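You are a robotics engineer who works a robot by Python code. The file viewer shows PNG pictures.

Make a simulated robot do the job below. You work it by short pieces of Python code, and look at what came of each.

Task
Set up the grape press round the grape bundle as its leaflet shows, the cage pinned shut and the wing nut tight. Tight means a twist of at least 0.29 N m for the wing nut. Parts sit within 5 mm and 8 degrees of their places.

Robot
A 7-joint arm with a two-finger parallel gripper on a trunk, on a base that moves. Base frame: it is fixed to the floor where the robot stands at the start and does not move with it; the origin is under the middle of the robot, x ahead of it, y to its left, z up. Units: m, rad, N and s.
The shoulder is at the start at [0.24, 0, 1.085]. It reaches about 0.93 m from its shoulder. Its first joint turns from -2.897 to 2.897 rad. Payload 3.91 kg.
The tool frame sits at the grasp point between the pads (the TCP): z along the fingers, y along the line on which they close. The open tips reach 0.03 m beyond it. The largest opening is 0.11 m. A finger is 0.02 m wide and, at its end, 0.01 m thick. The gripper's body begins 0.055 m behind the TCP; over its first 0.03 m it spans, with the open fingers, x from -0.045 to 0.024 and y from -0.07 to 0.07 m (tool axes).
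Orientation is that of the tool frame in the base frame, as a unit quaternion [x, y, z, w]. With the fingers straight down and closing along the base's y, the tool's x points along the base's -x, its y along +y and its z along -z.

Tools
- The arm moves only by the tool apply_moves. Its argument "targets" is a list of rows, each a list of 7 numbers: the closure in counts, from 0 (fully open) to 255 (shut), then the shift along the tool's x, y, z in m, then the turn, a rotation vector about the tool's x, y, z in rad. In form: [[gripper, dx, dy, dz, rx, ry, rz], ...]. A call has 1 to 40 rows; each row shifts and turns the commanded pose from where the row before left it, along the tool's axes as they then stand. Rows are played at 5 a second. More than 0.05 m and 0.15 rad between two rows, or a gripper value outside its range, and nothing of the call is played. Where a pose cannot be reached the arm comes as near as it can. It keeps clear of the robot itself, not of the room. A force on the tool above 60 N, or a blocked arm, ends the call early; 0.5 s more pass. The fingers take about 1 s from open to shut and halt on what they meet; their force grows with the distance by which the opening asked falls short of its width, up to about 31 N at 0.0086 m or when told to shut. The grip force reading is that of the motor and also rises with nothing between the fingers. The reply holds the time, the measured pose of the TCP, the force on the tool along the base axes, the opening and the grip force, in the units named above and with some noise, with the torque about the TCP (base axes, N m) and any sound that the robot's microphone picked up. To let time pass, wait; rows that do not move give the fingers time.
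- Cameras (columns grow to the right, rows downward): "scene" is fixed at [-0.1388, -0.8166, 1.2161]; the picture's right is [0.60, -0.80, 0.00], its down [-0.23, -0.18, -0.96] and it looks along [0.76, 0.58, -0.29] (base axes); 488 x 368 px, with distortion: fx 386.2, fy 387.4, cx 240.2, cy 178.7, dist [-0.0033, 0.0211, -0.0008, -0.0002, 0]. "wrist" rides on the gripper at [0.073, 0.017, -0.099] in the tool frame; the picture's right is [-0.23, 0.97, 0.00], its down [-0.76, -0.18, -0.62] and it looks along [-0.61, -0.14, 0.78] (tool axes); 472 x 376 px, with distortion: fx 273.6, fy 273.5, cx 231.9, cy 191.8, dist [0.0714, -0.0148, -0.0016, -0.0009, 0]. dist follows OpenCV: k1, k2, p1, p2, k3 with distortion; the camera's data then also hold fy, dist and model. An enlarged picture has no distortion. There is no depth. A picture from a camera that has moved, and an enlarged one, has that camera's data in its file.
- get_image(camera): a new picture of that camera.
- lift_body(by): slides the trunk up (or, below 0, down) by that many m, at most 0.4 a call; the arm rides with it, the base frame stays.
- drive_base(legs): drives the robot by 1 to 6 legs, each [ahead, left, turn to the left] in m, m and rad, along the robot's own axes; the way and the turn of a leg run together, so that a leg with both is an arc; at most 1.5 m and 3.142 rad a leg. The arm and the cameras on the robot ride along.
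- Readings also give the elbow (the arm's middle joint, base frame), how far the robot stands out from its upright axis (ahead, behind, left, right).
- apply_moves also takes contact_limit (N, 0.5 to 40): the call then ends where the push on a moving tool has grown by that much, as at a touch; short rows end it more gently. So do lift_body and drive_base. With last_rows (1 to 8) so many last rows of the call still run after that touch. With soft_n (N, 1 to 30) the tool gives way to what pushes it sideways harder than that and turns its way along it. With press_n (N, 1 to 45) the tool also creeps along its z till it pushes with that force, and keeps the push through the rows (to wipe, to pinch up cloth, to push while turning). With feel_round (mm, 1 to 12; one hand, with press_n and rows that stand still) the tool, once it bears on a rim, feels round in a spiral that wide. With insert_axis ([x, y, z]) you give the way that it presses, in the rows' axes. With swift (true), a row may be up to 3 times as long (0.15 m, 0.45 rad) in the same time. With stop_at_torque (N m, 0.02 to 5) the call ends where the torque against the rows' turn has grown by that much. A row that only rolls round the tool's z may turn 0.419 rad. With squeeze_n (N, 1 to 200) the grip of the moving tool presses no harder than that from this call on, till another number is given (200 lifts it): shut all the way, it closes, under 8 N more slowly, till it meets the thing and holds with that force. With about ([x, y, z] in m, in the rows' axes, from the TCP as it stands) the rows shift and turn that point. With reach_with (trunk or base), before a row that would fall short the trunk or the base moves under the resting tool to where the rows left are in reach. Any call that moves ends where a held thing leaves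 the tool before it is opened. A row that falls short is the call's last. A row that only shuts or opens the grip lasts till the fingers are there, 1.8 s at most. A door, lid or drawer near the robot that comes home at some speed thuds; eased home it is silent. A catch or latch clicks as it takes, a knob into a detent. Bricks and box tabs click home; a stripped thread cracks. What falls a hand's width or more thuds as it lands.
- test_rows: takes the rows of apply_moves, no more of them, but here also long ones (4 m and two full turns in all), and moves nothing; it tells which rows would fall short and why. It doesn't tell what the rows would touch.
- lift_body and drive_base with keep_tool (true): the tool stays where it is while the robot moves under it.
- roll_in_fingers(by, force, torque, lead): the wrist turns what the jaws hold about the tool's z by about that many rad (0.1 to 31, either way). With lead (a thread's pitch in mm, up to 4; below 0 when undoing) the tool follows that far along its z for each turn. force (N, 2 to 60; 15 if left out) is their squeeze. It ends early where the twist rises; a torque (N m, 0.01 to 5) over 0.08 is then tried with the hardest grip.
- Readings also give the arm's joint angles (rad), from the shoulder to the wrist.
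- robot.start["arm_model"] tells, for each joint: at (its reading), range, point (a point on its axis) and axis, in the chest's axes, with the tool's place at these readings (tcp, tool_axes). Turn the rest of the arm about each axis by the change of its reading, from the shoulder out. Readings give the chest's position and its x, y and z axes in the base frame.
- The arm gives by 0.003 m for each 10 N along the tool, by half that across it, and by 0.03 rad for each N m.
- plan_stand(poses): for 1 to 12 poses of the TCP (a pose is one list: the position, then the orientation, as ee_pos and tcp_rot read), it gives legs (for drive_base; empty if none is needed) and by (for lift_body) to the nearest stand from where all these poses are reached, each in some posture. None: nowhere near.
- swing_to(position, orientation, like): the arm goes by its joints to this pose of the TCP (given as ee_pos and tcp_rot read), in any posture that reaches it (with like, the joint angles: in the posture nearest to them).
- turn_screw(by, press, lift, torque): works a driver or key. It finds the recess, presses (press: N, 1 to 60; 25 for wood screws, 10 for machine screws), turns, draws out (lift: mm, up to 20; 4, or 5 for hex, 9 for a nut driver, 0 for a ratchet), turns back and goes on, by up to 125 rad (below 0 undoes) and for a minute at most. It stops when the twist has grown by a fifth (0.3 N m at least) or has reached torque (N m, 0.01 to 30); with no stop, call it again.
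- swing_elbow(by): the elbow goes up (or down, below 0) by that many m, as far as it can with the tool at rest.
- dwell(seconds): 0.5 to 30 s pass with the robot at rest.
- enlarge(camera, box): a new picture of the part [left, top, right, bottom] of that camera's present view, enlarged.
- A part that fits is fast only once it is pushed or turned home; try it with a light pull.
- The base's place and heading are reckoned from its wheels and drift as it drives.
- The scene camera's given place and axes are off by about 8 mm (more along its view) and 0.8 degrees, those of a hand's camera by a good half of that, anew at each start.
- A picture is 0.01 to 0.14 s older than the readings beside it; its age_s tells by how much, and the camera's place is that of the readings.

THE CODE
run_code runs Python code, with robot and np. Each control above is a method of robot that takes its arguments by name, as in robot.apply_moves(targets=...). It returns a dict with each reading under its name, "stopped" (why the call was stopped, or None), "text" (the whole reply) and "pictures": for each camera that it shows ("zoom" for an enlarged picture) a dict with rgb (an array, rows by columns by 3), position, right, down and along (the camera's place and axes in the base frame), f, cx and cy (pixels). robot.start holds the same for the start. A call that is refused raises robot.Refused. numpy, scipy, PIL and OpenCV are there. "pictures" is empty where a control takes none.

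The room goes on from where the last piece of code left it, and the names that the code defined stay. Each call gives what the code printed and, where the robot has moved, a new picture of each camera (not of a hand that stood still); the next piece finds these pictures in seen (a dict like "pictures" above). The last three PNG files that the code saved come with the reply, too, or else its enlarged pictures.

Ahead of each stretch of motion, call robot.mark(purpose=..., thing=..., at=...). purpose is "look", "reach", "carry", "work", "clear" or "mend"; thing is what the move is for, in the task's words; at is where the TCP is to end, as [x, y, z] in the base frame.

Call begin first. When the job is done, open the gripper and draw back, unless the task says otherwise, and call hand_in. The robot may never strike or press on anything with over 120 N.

Request:
begin()

```text
The code runs in /workdir/runs/start0.
time_s: 0.0
ee_pos: [0.4684, 0.1117, 1.1806]
tcp_rot: [0.0, 1.0, 0.0, 0.001]
wrist_force: [-0.3, -0.5, -0.9]
wrist_torque: [0.01, 0.0, -0.04]
gripper_width: 0.11
grasp_force: 0.1
joint angles: [0.88, 2.011, -0.784, 2.183, -0.73, 1.855, -1.525]
elbow: [0.4595, -0.2284, 1.2616]
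trunk travel left (down, up): [-0.6, 0.082]
robot x, y, heading: [-0.0017, -0.002, 0.001]
stands out: [0.54, 0.34, 0.34, 0.34]
chest position: [0.1399, 0.0, 1.0847]
chest axes: [[1.0, 0.0, 0.0], [0.0, 1.0, 0.0], [0.0, 0.0, 1.0]]
at 0 s; pictures: scene, wrist
```

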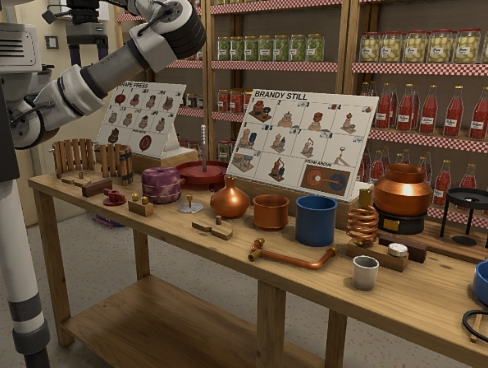

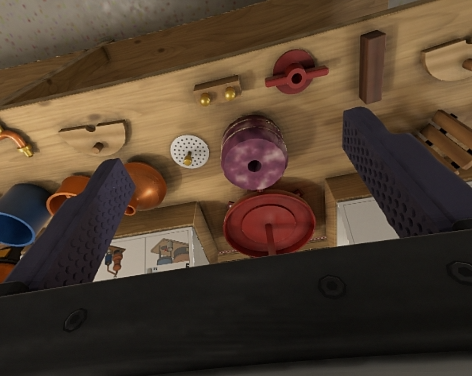

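```python
print(robot.start.keys())
print(robot.start['arm_model'])
for k,p in robot.start['pictures'].items():
    print(k,{a:b for a,b in p.items() if a!='rgb'})
from PIL import Image
def save(p,name,s=1):
    im=Image.fromarray(p['rgb'] if isinstance(p,dict) else p)
    if s!=1: im=im.resize((int(im.width*s),int(im.height*s)),Image.LANCZOS)
    im.save(name)
r=robot.enlarge(camera='scene',box=[90,75,195,165]); z1=r['pictures']['zoom']; print(z1['rgb'].shape,{a:b for a,b in z1.items() if a!='rgb'}); save(z1,'a.png')
r=robot.enlarge(camera='scene',box=[35,125,165,225]); z2=r['pictures']['zoom']; save(z2,'b.png')
r=robot.enlarge(camera='scene',box=[120,115,260,245]); z3=r['pictures']['zoom']; save(z3,'c.png')
```

```text
dict_keys(['stopped', 'text', 'time_s', 'ee_pos', 'tcp_rot', 'wrist_force', 'wrist_torque', 'gripper_width', 'grasp_force', 'joint angles', 'elbow', 'trunk travel left (down, up)', 'robot x, y, heading', 'stands out', 'chest position', 'chest axes', 'pictures', 'arm_model'])
{'at': [0.88, 2.00992, -0.784, 2.18323, -0.72885, 1.85459, -1.52594], 'range': [[-2.86234, 2.86234], [-1.15192, 2.16421], [-2.56563, 2.56563], [0.03491, 2.56563], [-2.86234, 2.86234], [-2.00713, 2.00713], [-3.00197, 3.00197]], 'point': [[0.1, 0.0, 0.1], [0.1, 0.0, 0.0], [0.1623, -0.0753, 0.0459], [0.32, -0.2271, 0.1757], [0.3389, -0.1229, 0.2332], [0.3283, 0.1119, 0.3018], [0.3284, 0.1119, 0.2318]], 'axis': [[0.0, 0.0, -1.0], [-0.7707, -0.6372, 0.0], [0.5767, -0.6976, 0.4252], [-0.737, -0.2198, 0.6391], [-0.0431, 0.959, 0.28], [-0.999, -0.0448, -0.0004], [0.0003, 0.0001, -1.0]], 'slides': [False, False, False, False, False, False, False], 'tcp': [0.3284, 0.1119, 0.0968], 'tool_axes': [[-1.0, 0.0, -0.0003], [0.0, 1.0, 0.0001], [0.0003, 0.0001, -1.0]]}
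scene {'position': array([-0.1388, -0.8166,  1.2161]), 'right': array([ 0.6038, -0.7971,  0.    ]), 'down': array([-0.234 , -0.1773, -0.9559]), 'along': array([ 0.762 ,  0.5772, -0.2936]), 'f': 386.2, 'cx': 240.2, 'cy': 178.7, 'fy': 387.4, 'dist': array([-0.0033,  0.0211, -0.0008, -0.0002,  0.    ]), 'model': 'radial', 'age_s': 0.085}
wrist {'position': array([0.3958, 0.1289, 1.2796]), 'right': array([2.265e-01, 9.740e-01, 1.000e-04]), 'down': array([ 0.7616, -0.1773,  0.6234]), 'along': array([ 0.6072, -0.1411, -0.782 ]), 'f': 273.6, 'cx': 231.9, 'cy': 191.8, 'fy': 273.5, 'dist': array([ 0.0714, -0.0148, -0.0016, -0.0009,  0.    ]), 'model': 'radial', 'age_s': 0.044}
(372, 488, 3) {'position': array([-0.1388, -0.8166,  1.2161]), 'right': array([ 0.6038, -0.7971,  0.    ]), 'down': array([-0.234 , -0.1773, -0.9559]), 'along': array([ 0.762 ,  0.5772, -0.2936]), 'f': 1603.3, 'cx': 649.3, 'cy': 428.8, 'age_s': 0.085}
at 0 s; pictures: a.png, b.png, c.png
```

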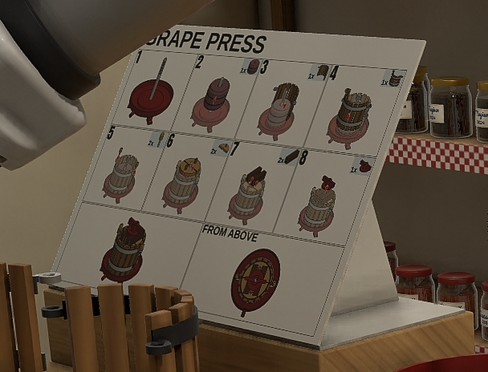

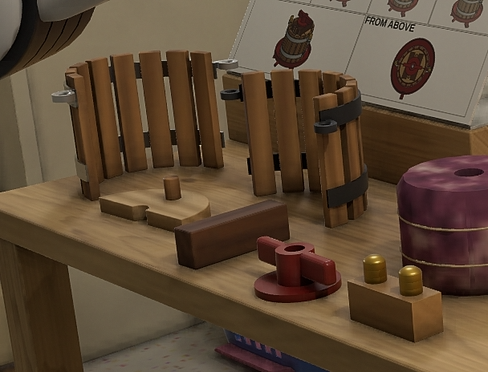

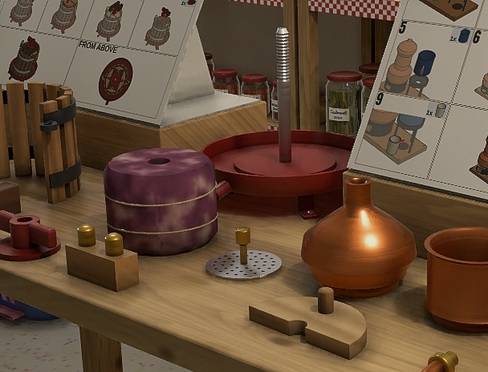

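```python
def zoom(cam,box,name=None,s=1):
    r=robot.enlarge(camera=cam,box=list(box)); z=r['pictures']['zoom']
    if name: save(z,name,s)
    return z
zoom('scene',[108,84,152,117],'a.png',2)
zoom('scene',[144,86,188,119],'b.png',2)
zoom('scene',[102,105,146,138],'c.png',2)
```

```text
at 0 s; pictures: a.png, b.png, c.png
```

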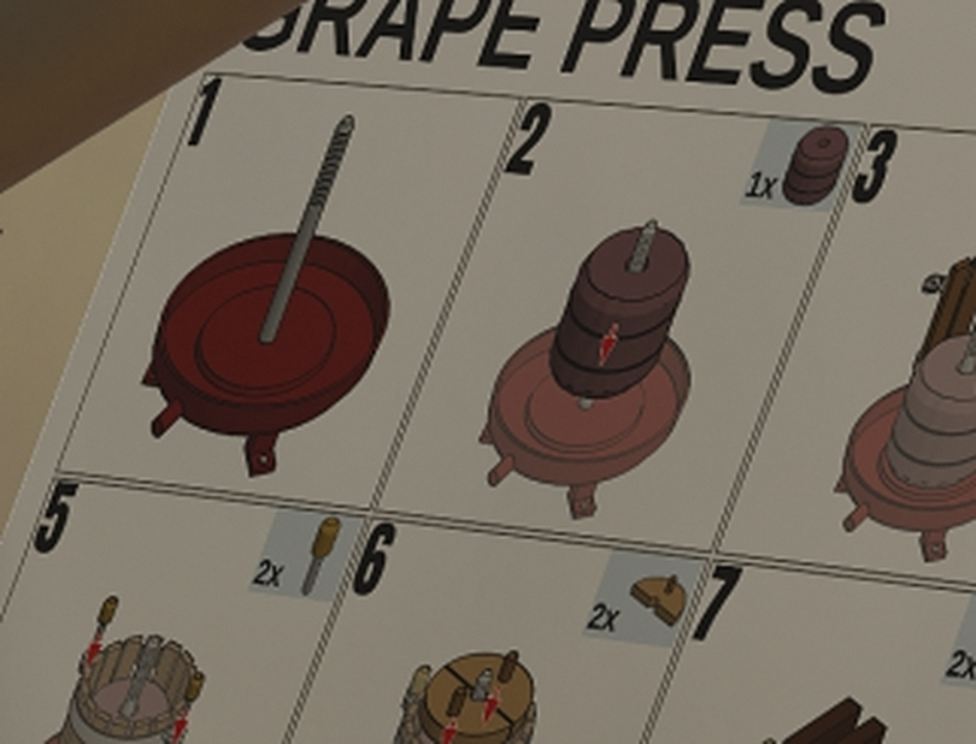

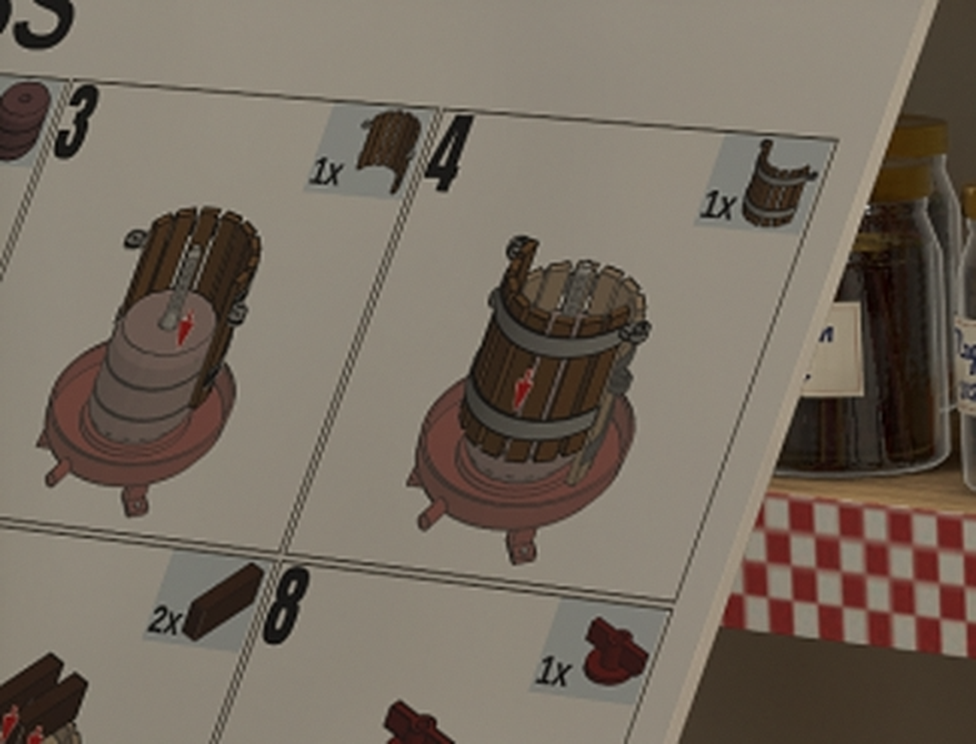

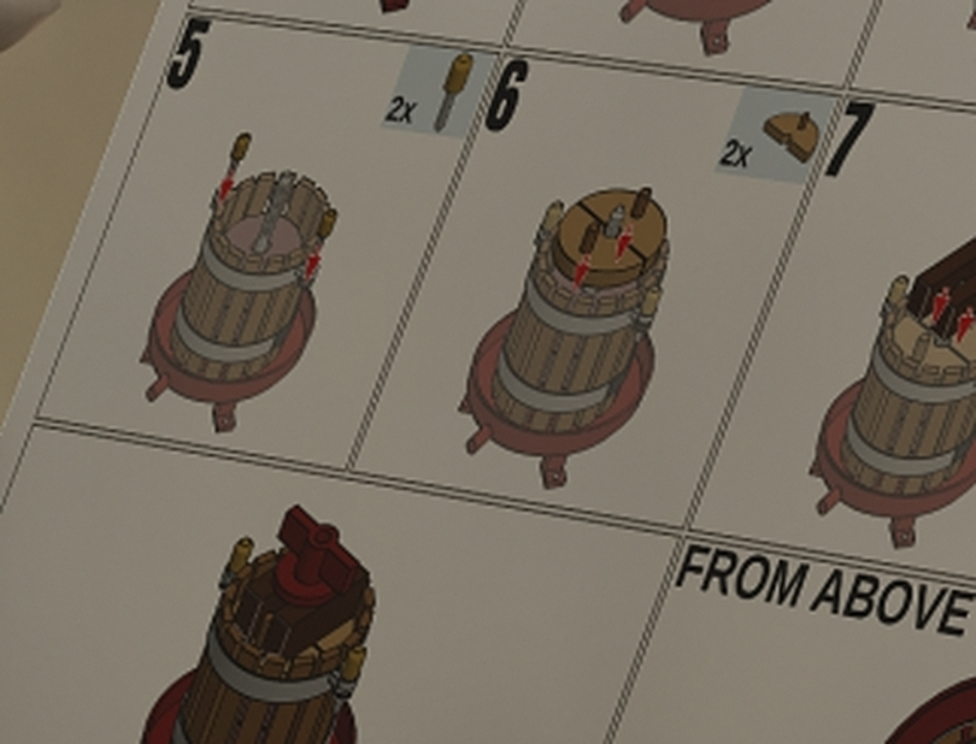

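```python
zoom('scene',[136,106,180,139],'a.png',2)
zoom('scene',[98,122,142,155],'b.png',2)
zoom('scene',[126,125,170,158],'c.png',2)
```

```text
at 0 s; pictures: a.png, b.png, c.png
```

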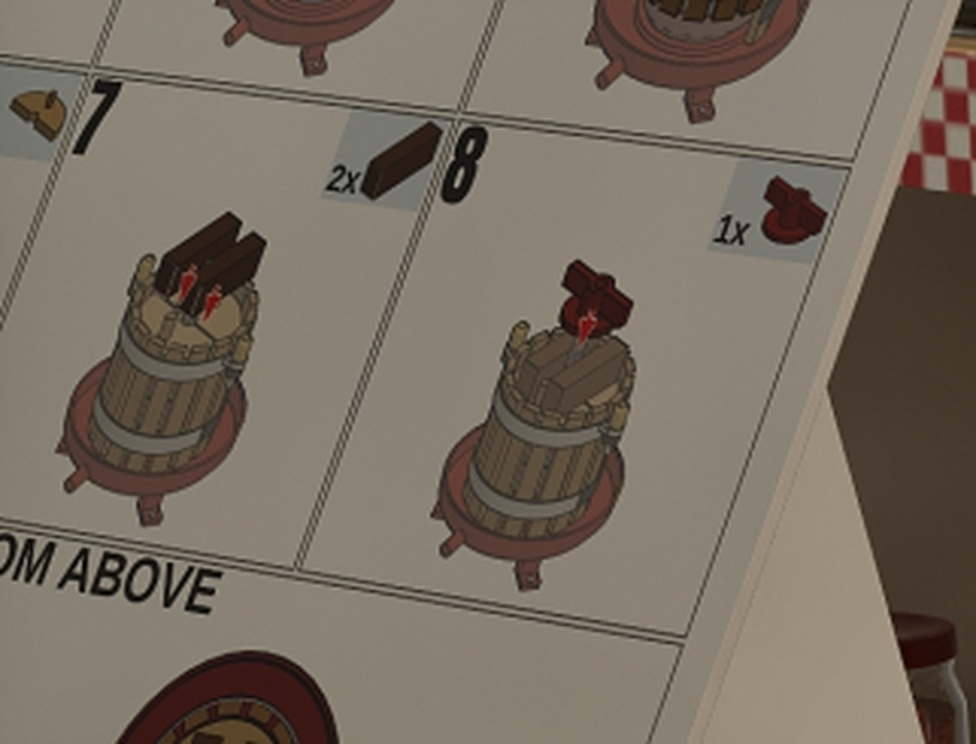

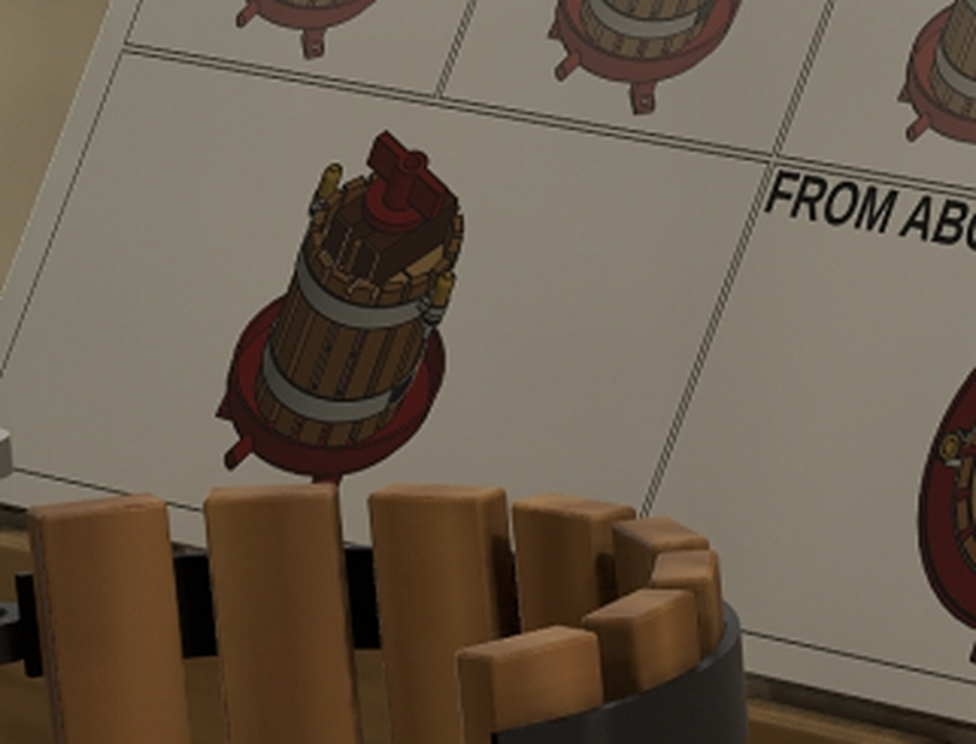

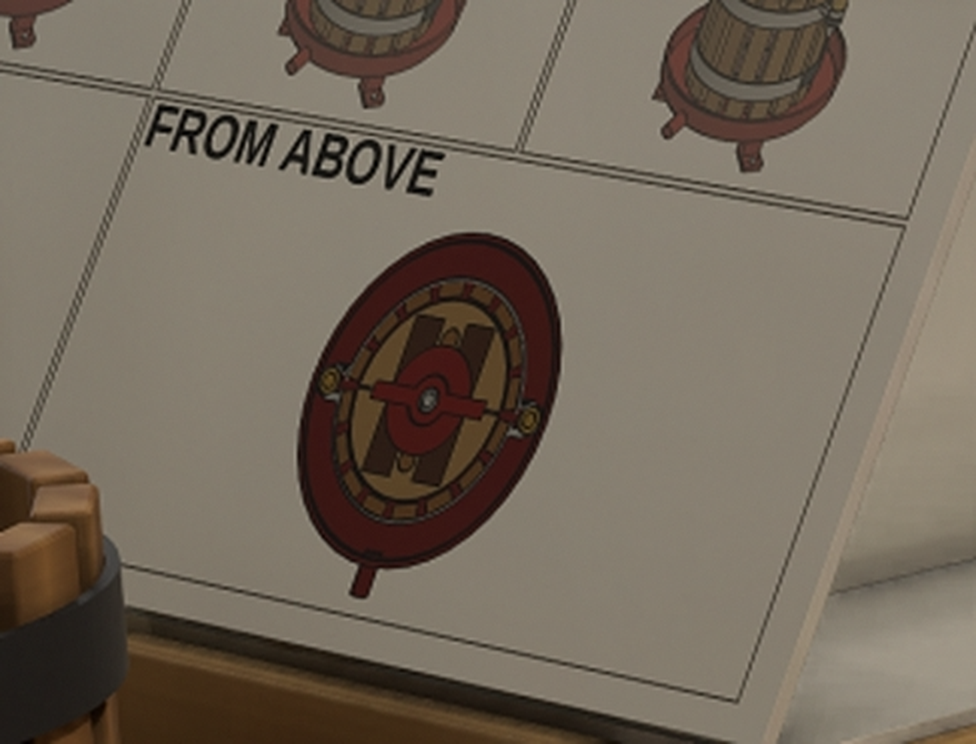

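```python
zoom('scene',[330,200,488,330],'a.png',2)
zoom('wrist',[160,30,400,270],'b.png',2)
zoom('wrist',[330,10,472,200],'c.png',2)
```

```text
at 0 s; pictures: a.png, b.png, c.png
```

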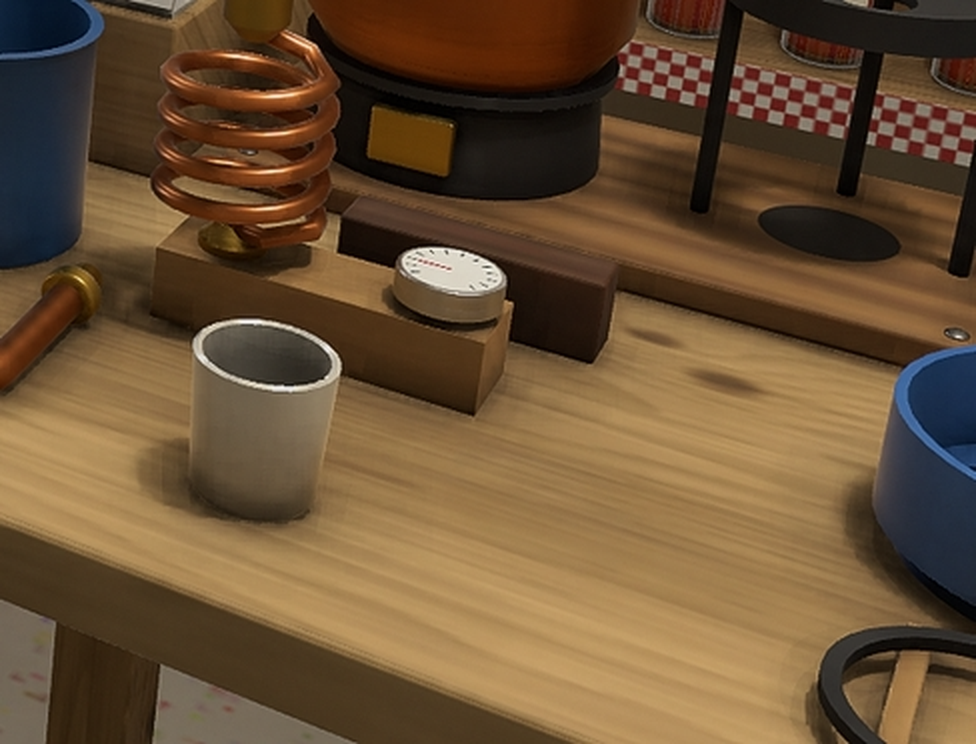

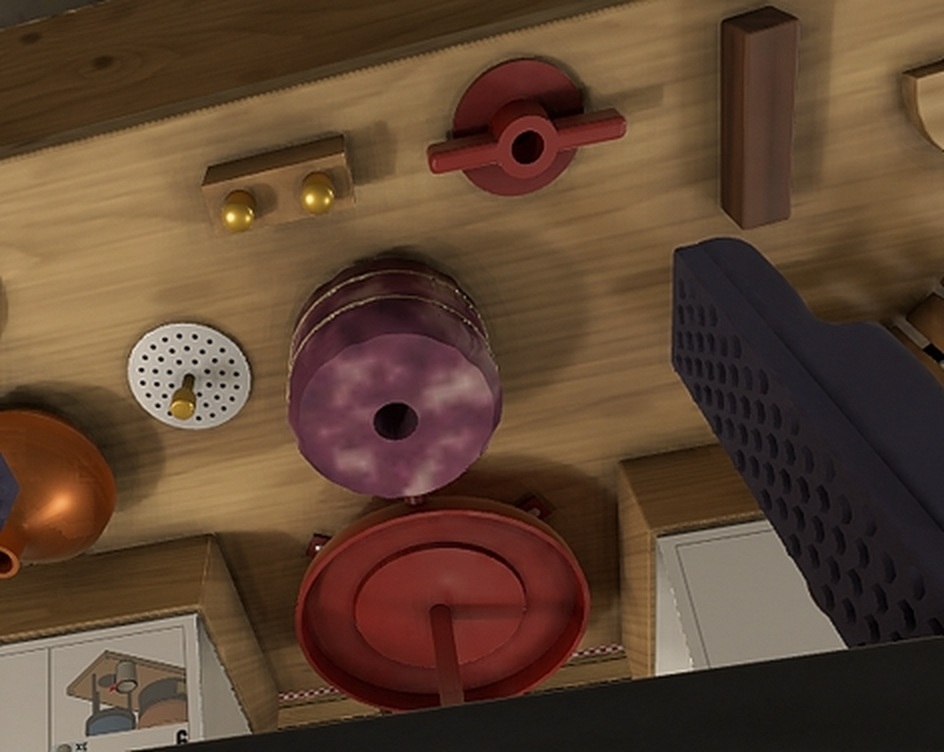

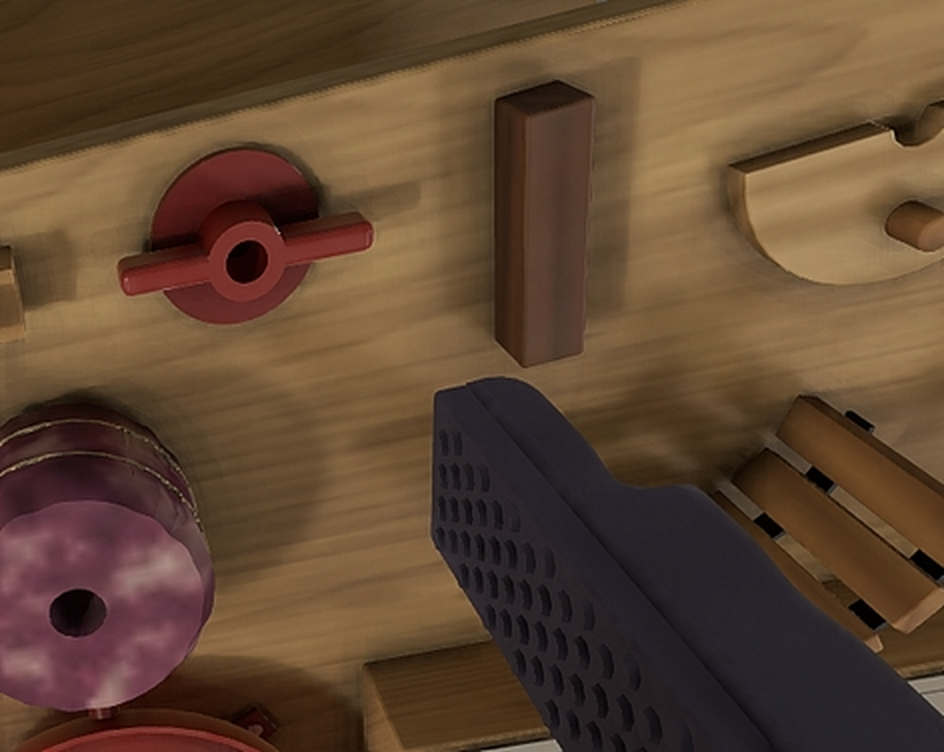

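```python
import cv2, pickle
from scipy.spatial.transform import Rotation as Rot
np.set_printoptions(precision=4,suppress=True,linewidth=160)
def ray(p,u,v):
    if 'dist' in p and p.get('dist') is not None:
        K=np.array([[p['f'],0,p['cx']],[0,p.get('fy',p['f']),p['cy']],[0,0,1.]])
        x,y=cv2.undistortPoints(np.array([[[u,v]]],float),K,np.array(p['dist']))[0,0]
    else:
        x=(u-p['cx'])/p['f']; y=(v-p['cy'])/p.get('fy',p['f'])
    d=x*np.array(p['right'])+y*np.array(p['down'])+np.array(p['along'])
    return np.array(p['position']),d/np.linalg.norm(d)
def onz(p,u,v,z):
    o,d=ray(p,u,v); return o+d*(z-o[2])/d[2]
def tri(*rays):
    A=np.zeros((3,3));b=np.zeros(3)
    for o,d in rays:
        M=np.eye(3)-np.outer(d,d);A+=M;b+=M@o
    X=np.linalg.solve(A,b)
    return X,[round(float(np.linalg.norm(np.cross(X-o,d))),4) for o,d in rays]
def proj(p,X):
    X=np.atleast_2d(X)-np.array(p['position'])
    c=np.stack([X@p['right'],X@p['down'],X@p['along']],1)
    K=np.array([[p['f'],0,p['cx']],[0,p.get('fy',p['f']),p['cy']],[0,0,1.]])
    dist=np.array(p['dist']) if p.get('dist') is not None else np.zeros(5)
    return cv2.projectPoints(c,np.zeros(3),np.zeros(3),K,dist)[0][:,0]
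# pixel in 2x-saved picture -> pixel of picture
def h(u,v,s=2): return ((u+.5)/s-.5,(v+.5)/s-.5)
W0=zoom('wrist',[160,30,400,270]); W1=zoom('wrist',[330,10,472,200])
print({a:b for a,b in W0.items() if a!='rgb'})
print('bundle hole',tri(ray(z3,158,161),ray(W0,*h(395,421))))
print('spindle base',tri(ray(z3,286,161),ray(W0,*h(440,608))))
print('nut hole',tri(ray(z2,295,247),ray(W0,*h(527,146))))
print('pin1',tri(ray(z2,374,258),ray(W0,*h(318,196))))
print('pin2',tri(ray(z2,410,269),ray(W0,*h(238,214))))
print('sieve knob',tri(ray(z3,242,229),ray(W0,*h(182,408))))
print('block corner top', tri(ray(z2,175,228),ray(W1,*h(594,97))),tri(ray(z2,191,233),ray(W1,*h(526,116))),tri(ray(z2,288,203),ray(W1,*h(523,366))))
print('block corner bottom', tri(ray(z2,195,268),ray(W1,*h(496,98))))
```

```text
{'position': array([0.3958, 0.1289, 1.2796]), 'right': array([0.2265, 0.974 , 0.0001]), 'down': array([ 0.7616, -0.1773,  0.6234]), 'along': array([ 0.6072, -0.1411, -0.782 ]), 'f': 437.2, 'cx': 161.8, 'cy': 251.9, 'age_s': 0.044}
bundle hole (array([0.6589, 0.1083, 0.8756]), [0.0023, 0.0023])
spindle base (array([0.8635, 0.107 , 0.8265]), [0.0017, 0.0017])
nut hole (array([0.5464, 0.2007, 0.8191]), [0.004, 0.004])
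pin1 (array([0.5435, 0.0923, 0.8329]), [0.0029, 0.0029])
pin2 (array([0.5438, 0.0496, 0.8325]), [0.0022, 0.0022])
sieve knob (array([ 0.656 , -0.0207,  0.8227]), [0.0011, 0.0011])
block corner top (array([0.5166, 0.3306, 0.8177]), [0.0057, 0.0057]) (array([0.5173, 0.3068, 0.8177]), [0.0058, 0.0058]) (array([0.6157, 0.3093, 0.8206]), [0.0034, 0.0034])
block corner bottom (array([0.5172, 0.3073, 0.785 ]), [0.0056, 0.0056])
at 0 s; pictures: 014_zoom.png, 015_zoom.png
```

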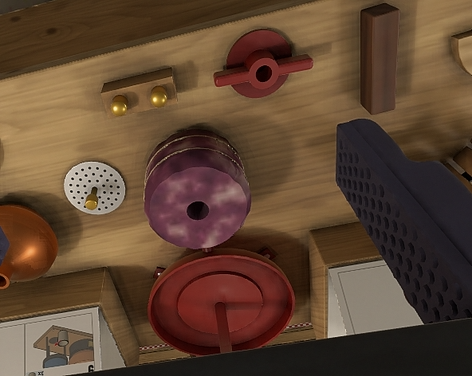

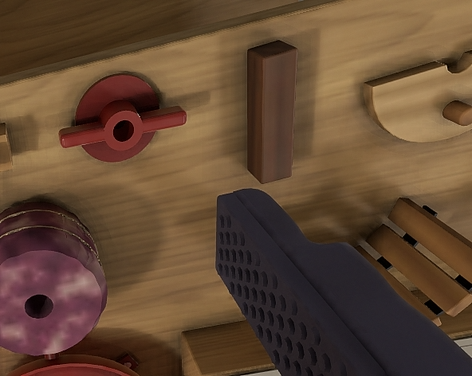

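```python
S_cageB=zoom('scene',[45,130,105,180],'a.png',2)
S_cageA=zoom('scene',[85,135,145,190],'b.png',2)
S_press=zoom('scene',[160,120,240,195],'c.png',2)
```

```text
at 0 s; pictures: a.png, b.png, c.png
```

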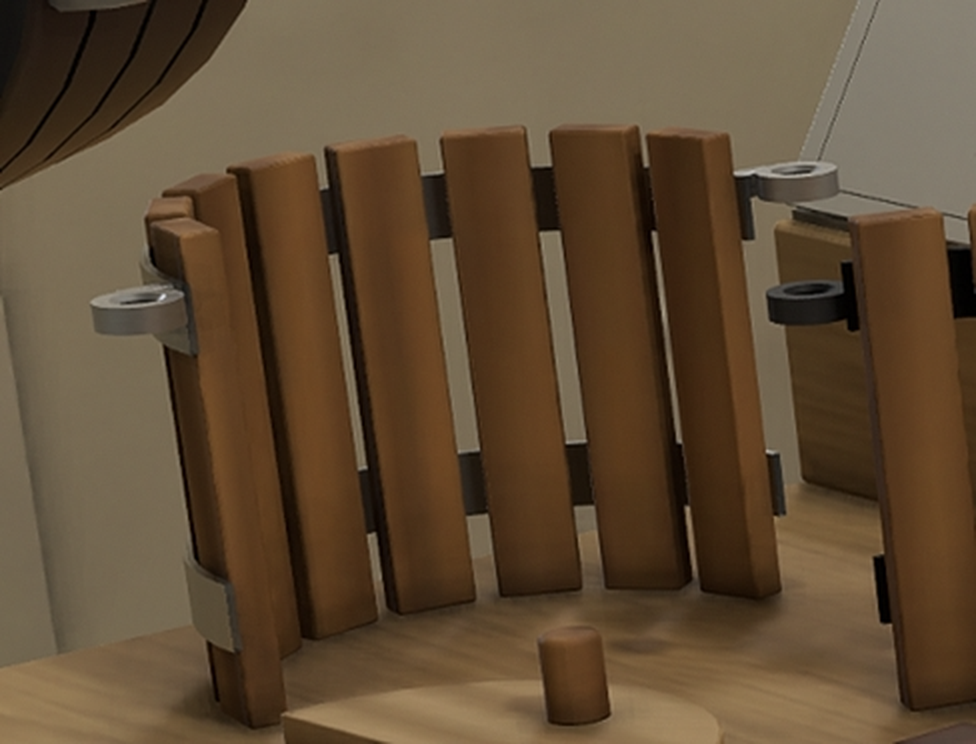

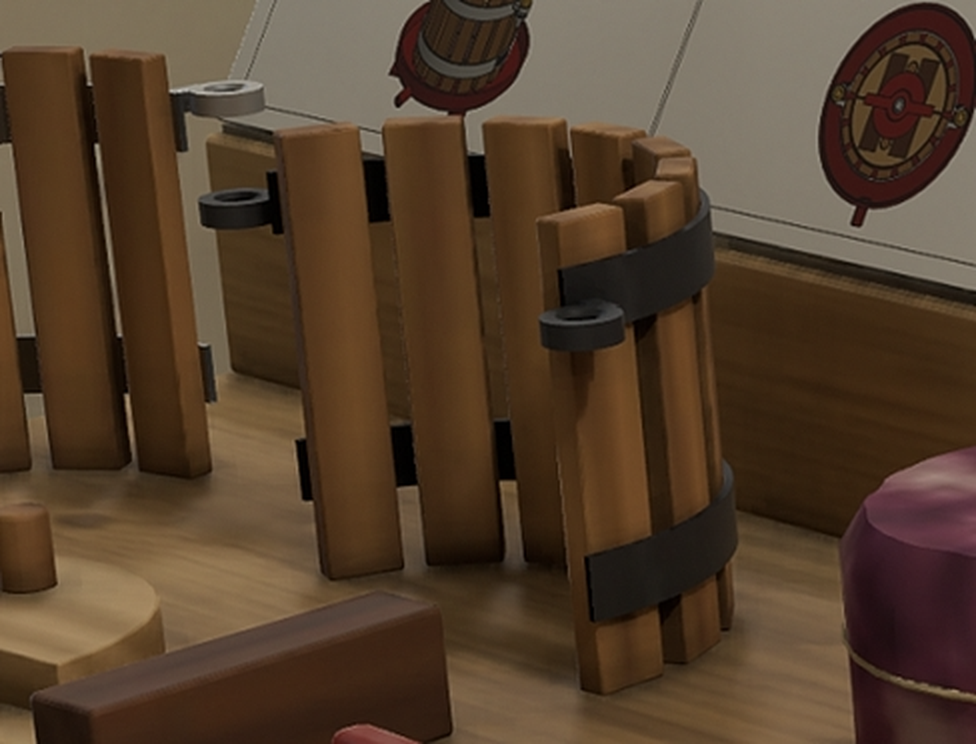

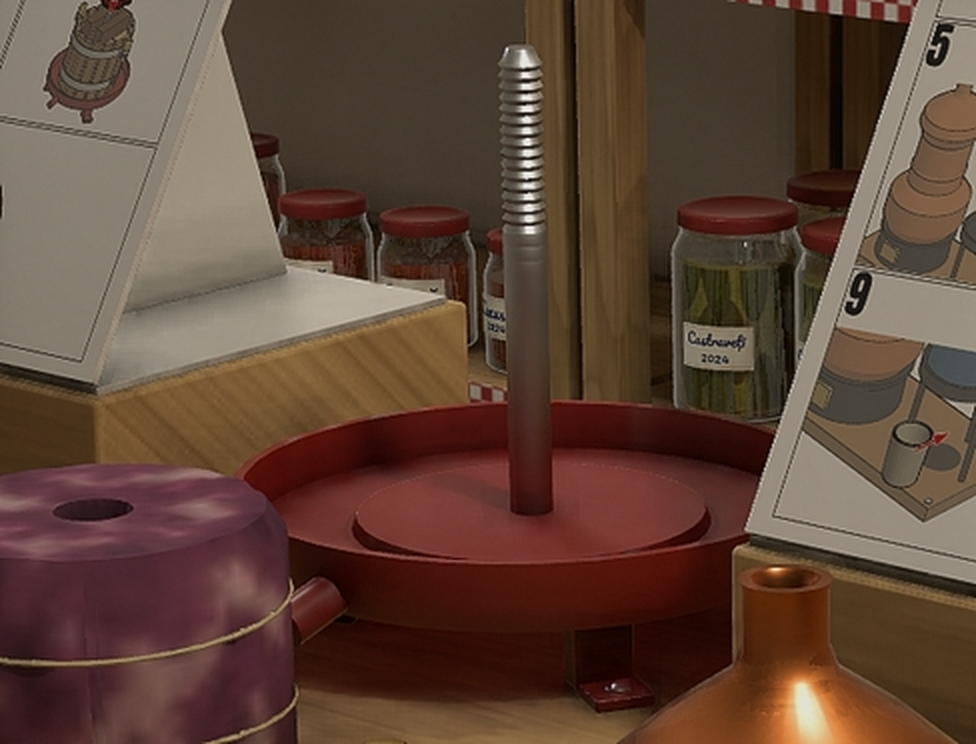

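```python
S_bund=zoom('scene',[130,160,196,210],'a.png',2)
S_nut=zoom('scene',[98,180,158,222],'b.png',2)
S_lid=zoom('scene',[56,165,120,204],'c.png',2)
```

```text
at 0 s; pictures: a.png, b.png, c.png
```

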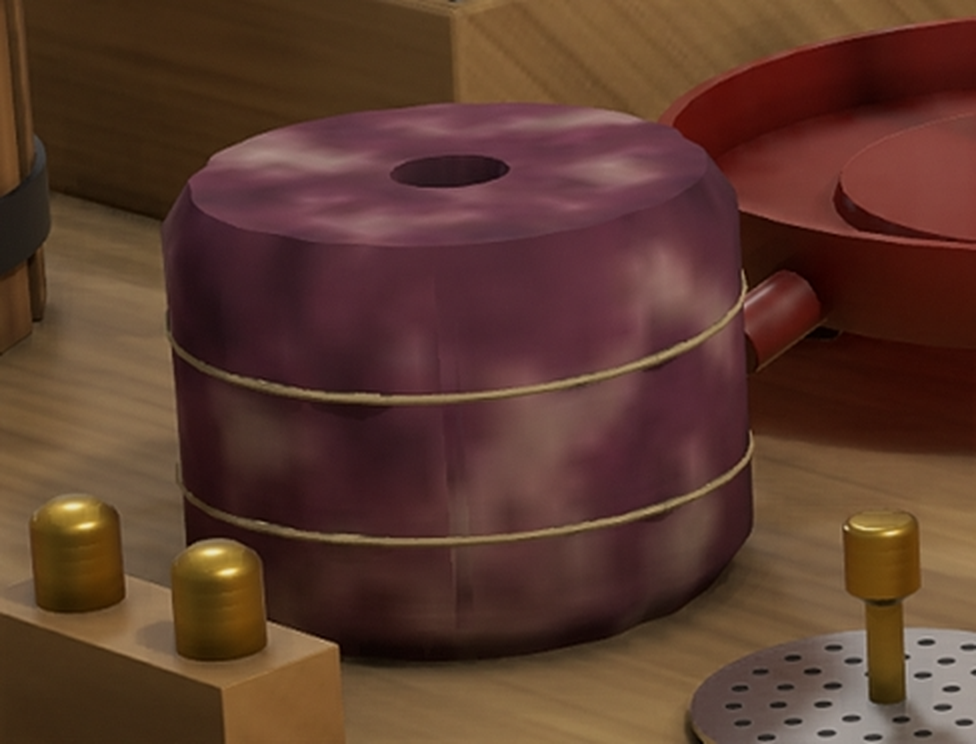

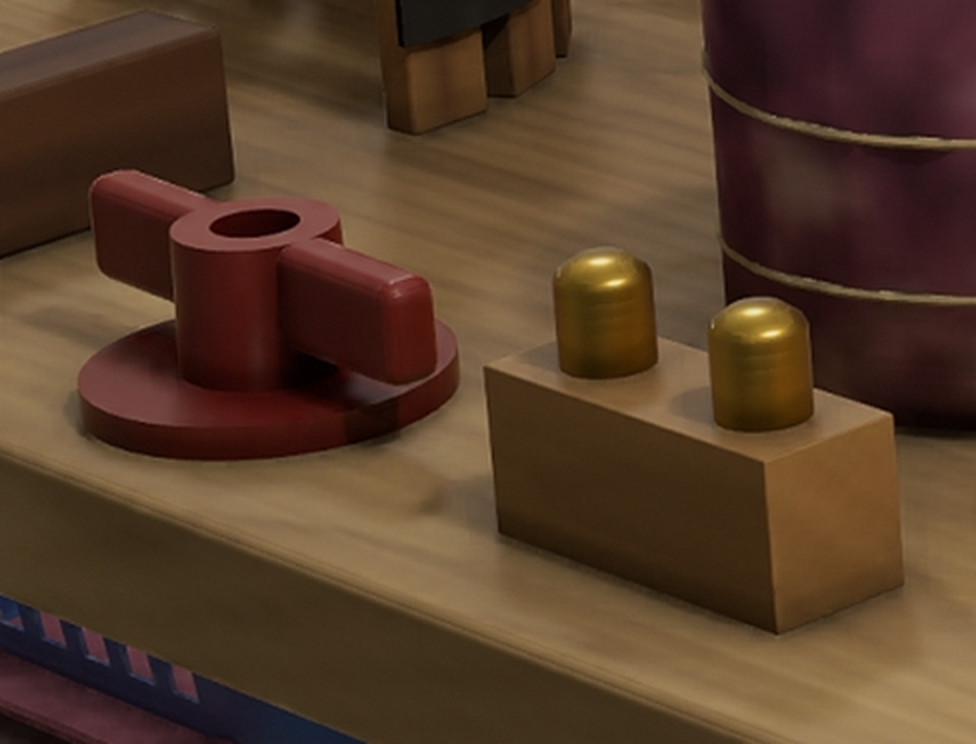

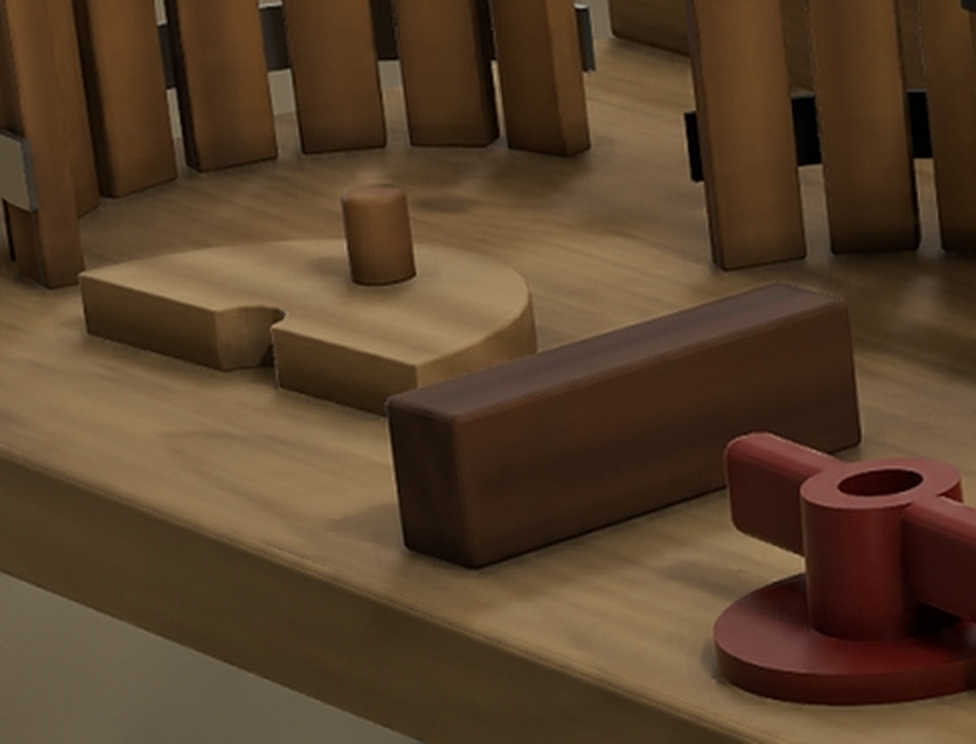

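```python
def dist(p,X): return np.linalg.norm(np.array(X)-p['position'])
def width(p,a,b,X):
    o,d1=ray(p,*h(*a));o,d2=ray(p,*h(*b)); return 2*np.sin(np.arccos(d1@d2)/2)*dist(p,X)
Xb,e=tri(ray(S_bund,*h(450,171)),ray(W0,*h(395,421)));print(Xb,e)
print('bundle w',width(S_bund,(165,260),(741,230),Xb-[0,0,.02]),width(W0,(288,410),(502,396),Xb-[0,0,.012]))
print('hole',width(S_bund,(390,174),(510,168),Xb),width(W0,(373,421),(417,421),Xb))
Xs,e=tri(ray(S_press,*h(531,508)),ray(W0,*h(440,610)));print(Xs,e)
print('spindle d',width(S_press,(510,480),(552,480),Xs),'dais',width(S_press,(355,515),(708,505),Xs))
def onvert(p,u,v,xy):
    o,d=ray(p,u,v); t=((np.array(xy[:2])-o[:2])@d[:2])/(d[:2]@d[:2]); return o+t*d
print('top',onvert(S_press,*h(520,46),Xs),'thr bottom',onvert(S_press,*h(524,228),Xs))
zt=0.783
for n,p,pts in [('A',S_cageA,[(331,579),(402,569),(428,565),(503,561),(583,688),(603,694),(663,675),(685,663),(722,645)]),('B',S_cageB,[(250,727),(284,719),(315,639),(376,620),(398,614),(475,599),(503,596),(581,589),(608,587),(673,588),(703,591),(757,598),(780,592)])]:
    print(n); 
    for q in pts: print(q,onz(p,*h(*q),zt))
a=onz(S_cageA,*h(331,579),zt); print('A h',onvert(S_cageA,*h(289,136),a))
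a=onz(S_cageB,*h(757,598),zt); print('B h',onvert(S_cageB,*h(706,137),a))
for q in [(86,331),(219,370),(278,386),(537,350)]: print('lid',onz(S_lid,*h(*q),zt))
for q in [(405,545),(472,567),(861,442)]: print('blk',onz(S_lid,*h(*q),zt))
```

```text
[0.6596 0.1081 0.875 ] [0.002, 0.002]
bundle w 0.12331184562908014 0.11853426629046111
hole 0.025596246221221437 0.0240518018360948
[0.8629 0.1072 0.8279] [0.0007, 0.0007]
spindle d 0.015315469611176023 dais 0.12867815980991426
top [0.8637 0.1063 0.9981] thr bottom [0.8635 0.1066 0.9327]
A
(331, 579) [0.677  0.4617 0.783 ]
(402, 569) [0.6951 0.4541 0.783 ]
(428, 565) [0.7019 0.4516 0.783 ]
(503, 561) [0.7173 0.4379 0.783 ]
(583, 688) [0.6586 0.3217 0.783 ]
(603, 694) [0.6586 0.3132 0.783 ]
(663, 675) [0.6784 0.314  0.783 ]
(685, 663) [0.6886 0.3179 0.783 ]
(722, 645) [0.7048 0.323  0.783 ]
B
(250, 727) [0.5665 0.5838 0.783 ]
(284, 719) [0.5754 0.5836 0.783 ]
(315, 639) [0.6193 0.6471 0.783 ]
(376, 620) [0.6392 0.6515 0.783 ]
(398, 614) [0.646  0.6523 0.783 ]
(475, 599) [0.6669 0.6496 0.783 ]
(503, 596) [0.6732 0.6462 0.783 ]
(581, 589) [0.6902 0.6356 0.783 ]
(608, 587) [0.6959 0.6315 0.783 ]
(673, 588) [0.7061 0.6162 0.783 ]
(703, 591) [0.7094 0.6069 0.783 ]
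(757, 598) [0.7143 0.5886 0.783 ]
(780, 592) [0.7217 0.589  0.783 ]
A h [0.6784 0.4609 0.9108]
B h [0.7149 0.5883 0.9117]
lid [0.5528 0.5407 0.783 ]
lid [0.5556 0.4859 0.783 ]
lid [0.5573 0.4632 0.783 ]
lid [0.6104 0.4395 0.783 ]
blk [0.5126 0.3368 0.783 ]
blk [0.5134 0.3123 0.783 ]
blk [0.6155 0.3177 0.783 ]
at 0 s; pictures: none, as the robot has not moved
```

```python
W_b=zoom('wrist',[205,108,305,198],'a.png',2)
S_g=zoom('scene',[40,0,150,75],'b.png',2)
W_p=zoom('wrist',[210,175,330,270],'c.png',2)
```

```text
at 0 s; pictures: a.png, b.png, c.png
```

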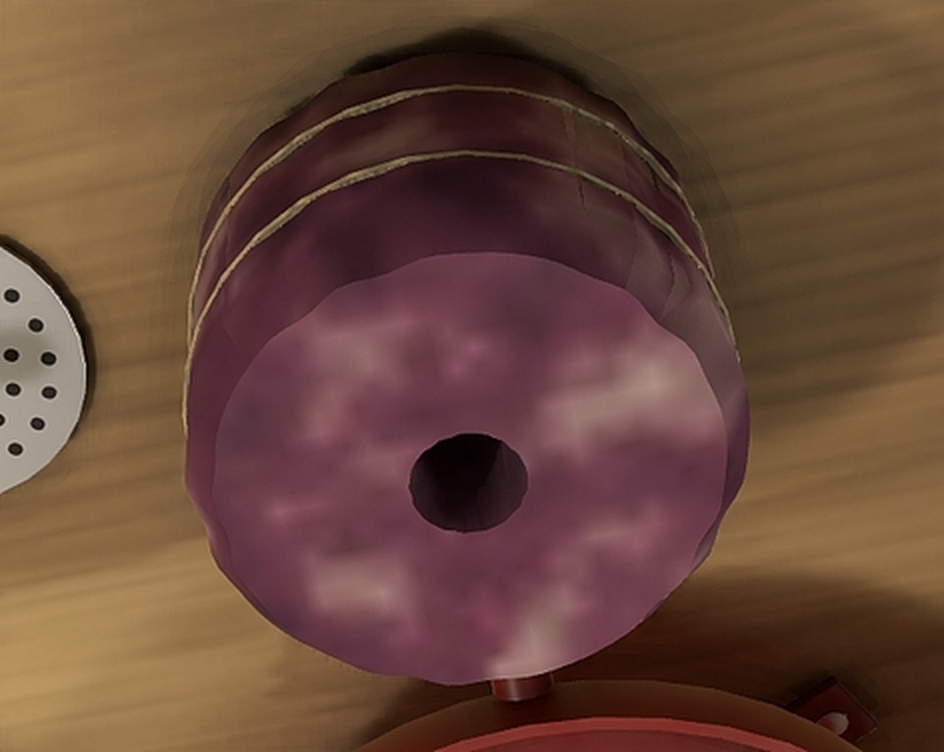

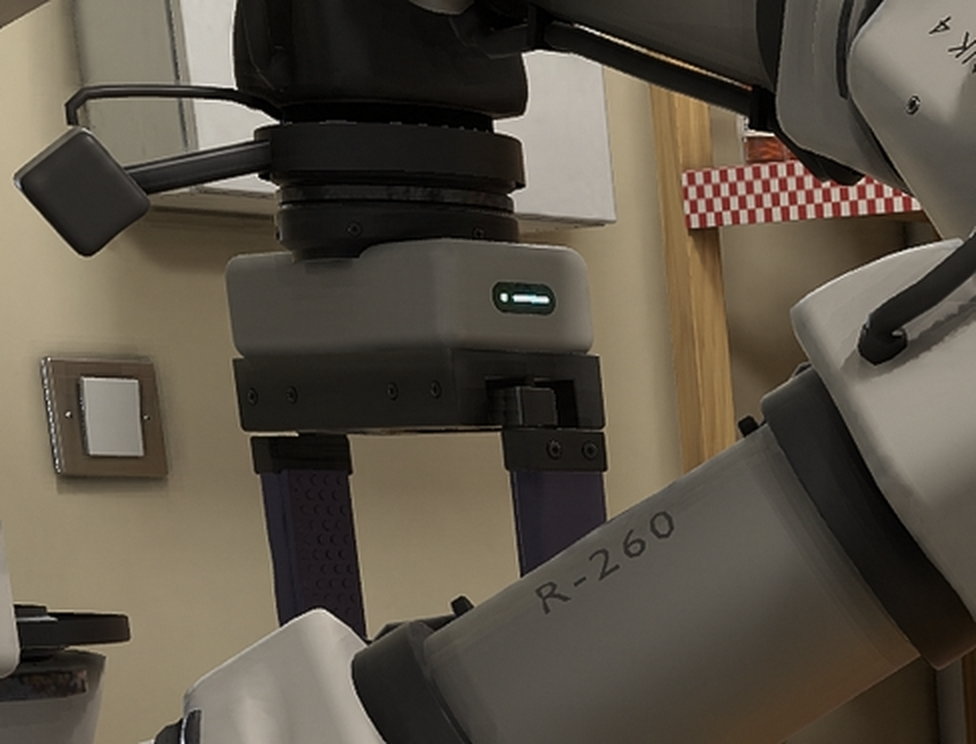

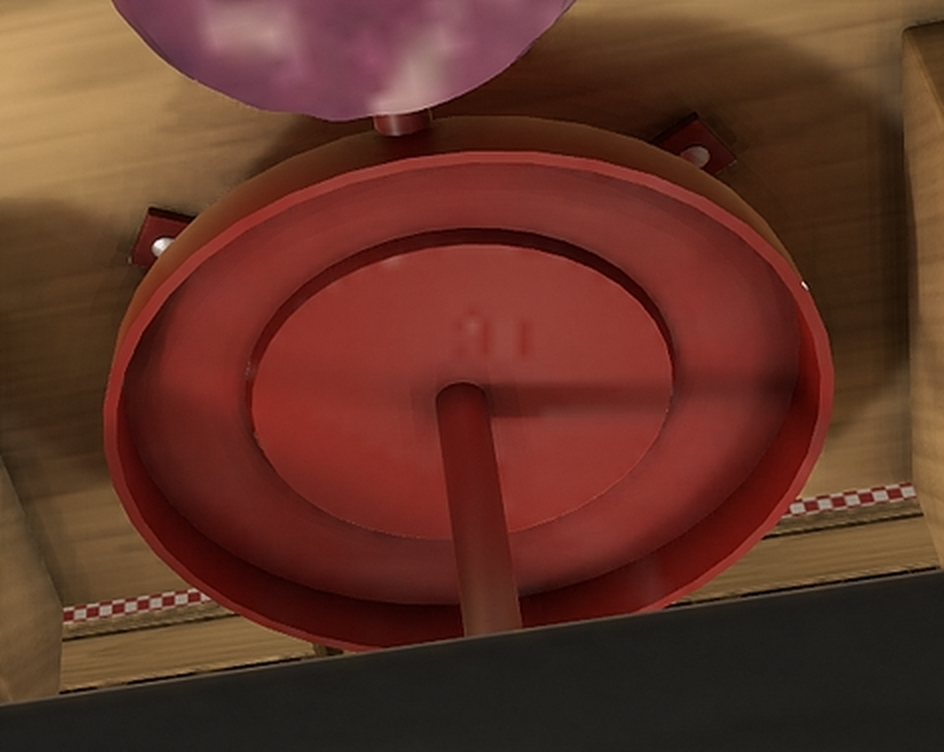

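```python
S_blk2=zoom('scene',[365,220,440,277],'a.png',2)
S_lid2=zoom('scene',[182,195,248,245],'b.png',2)
W_lid2=zoom('wrist',[45,105,145,175],'c.png',2)
```

```text
at 0 s; pictures: a.png, b.png, c.png
```

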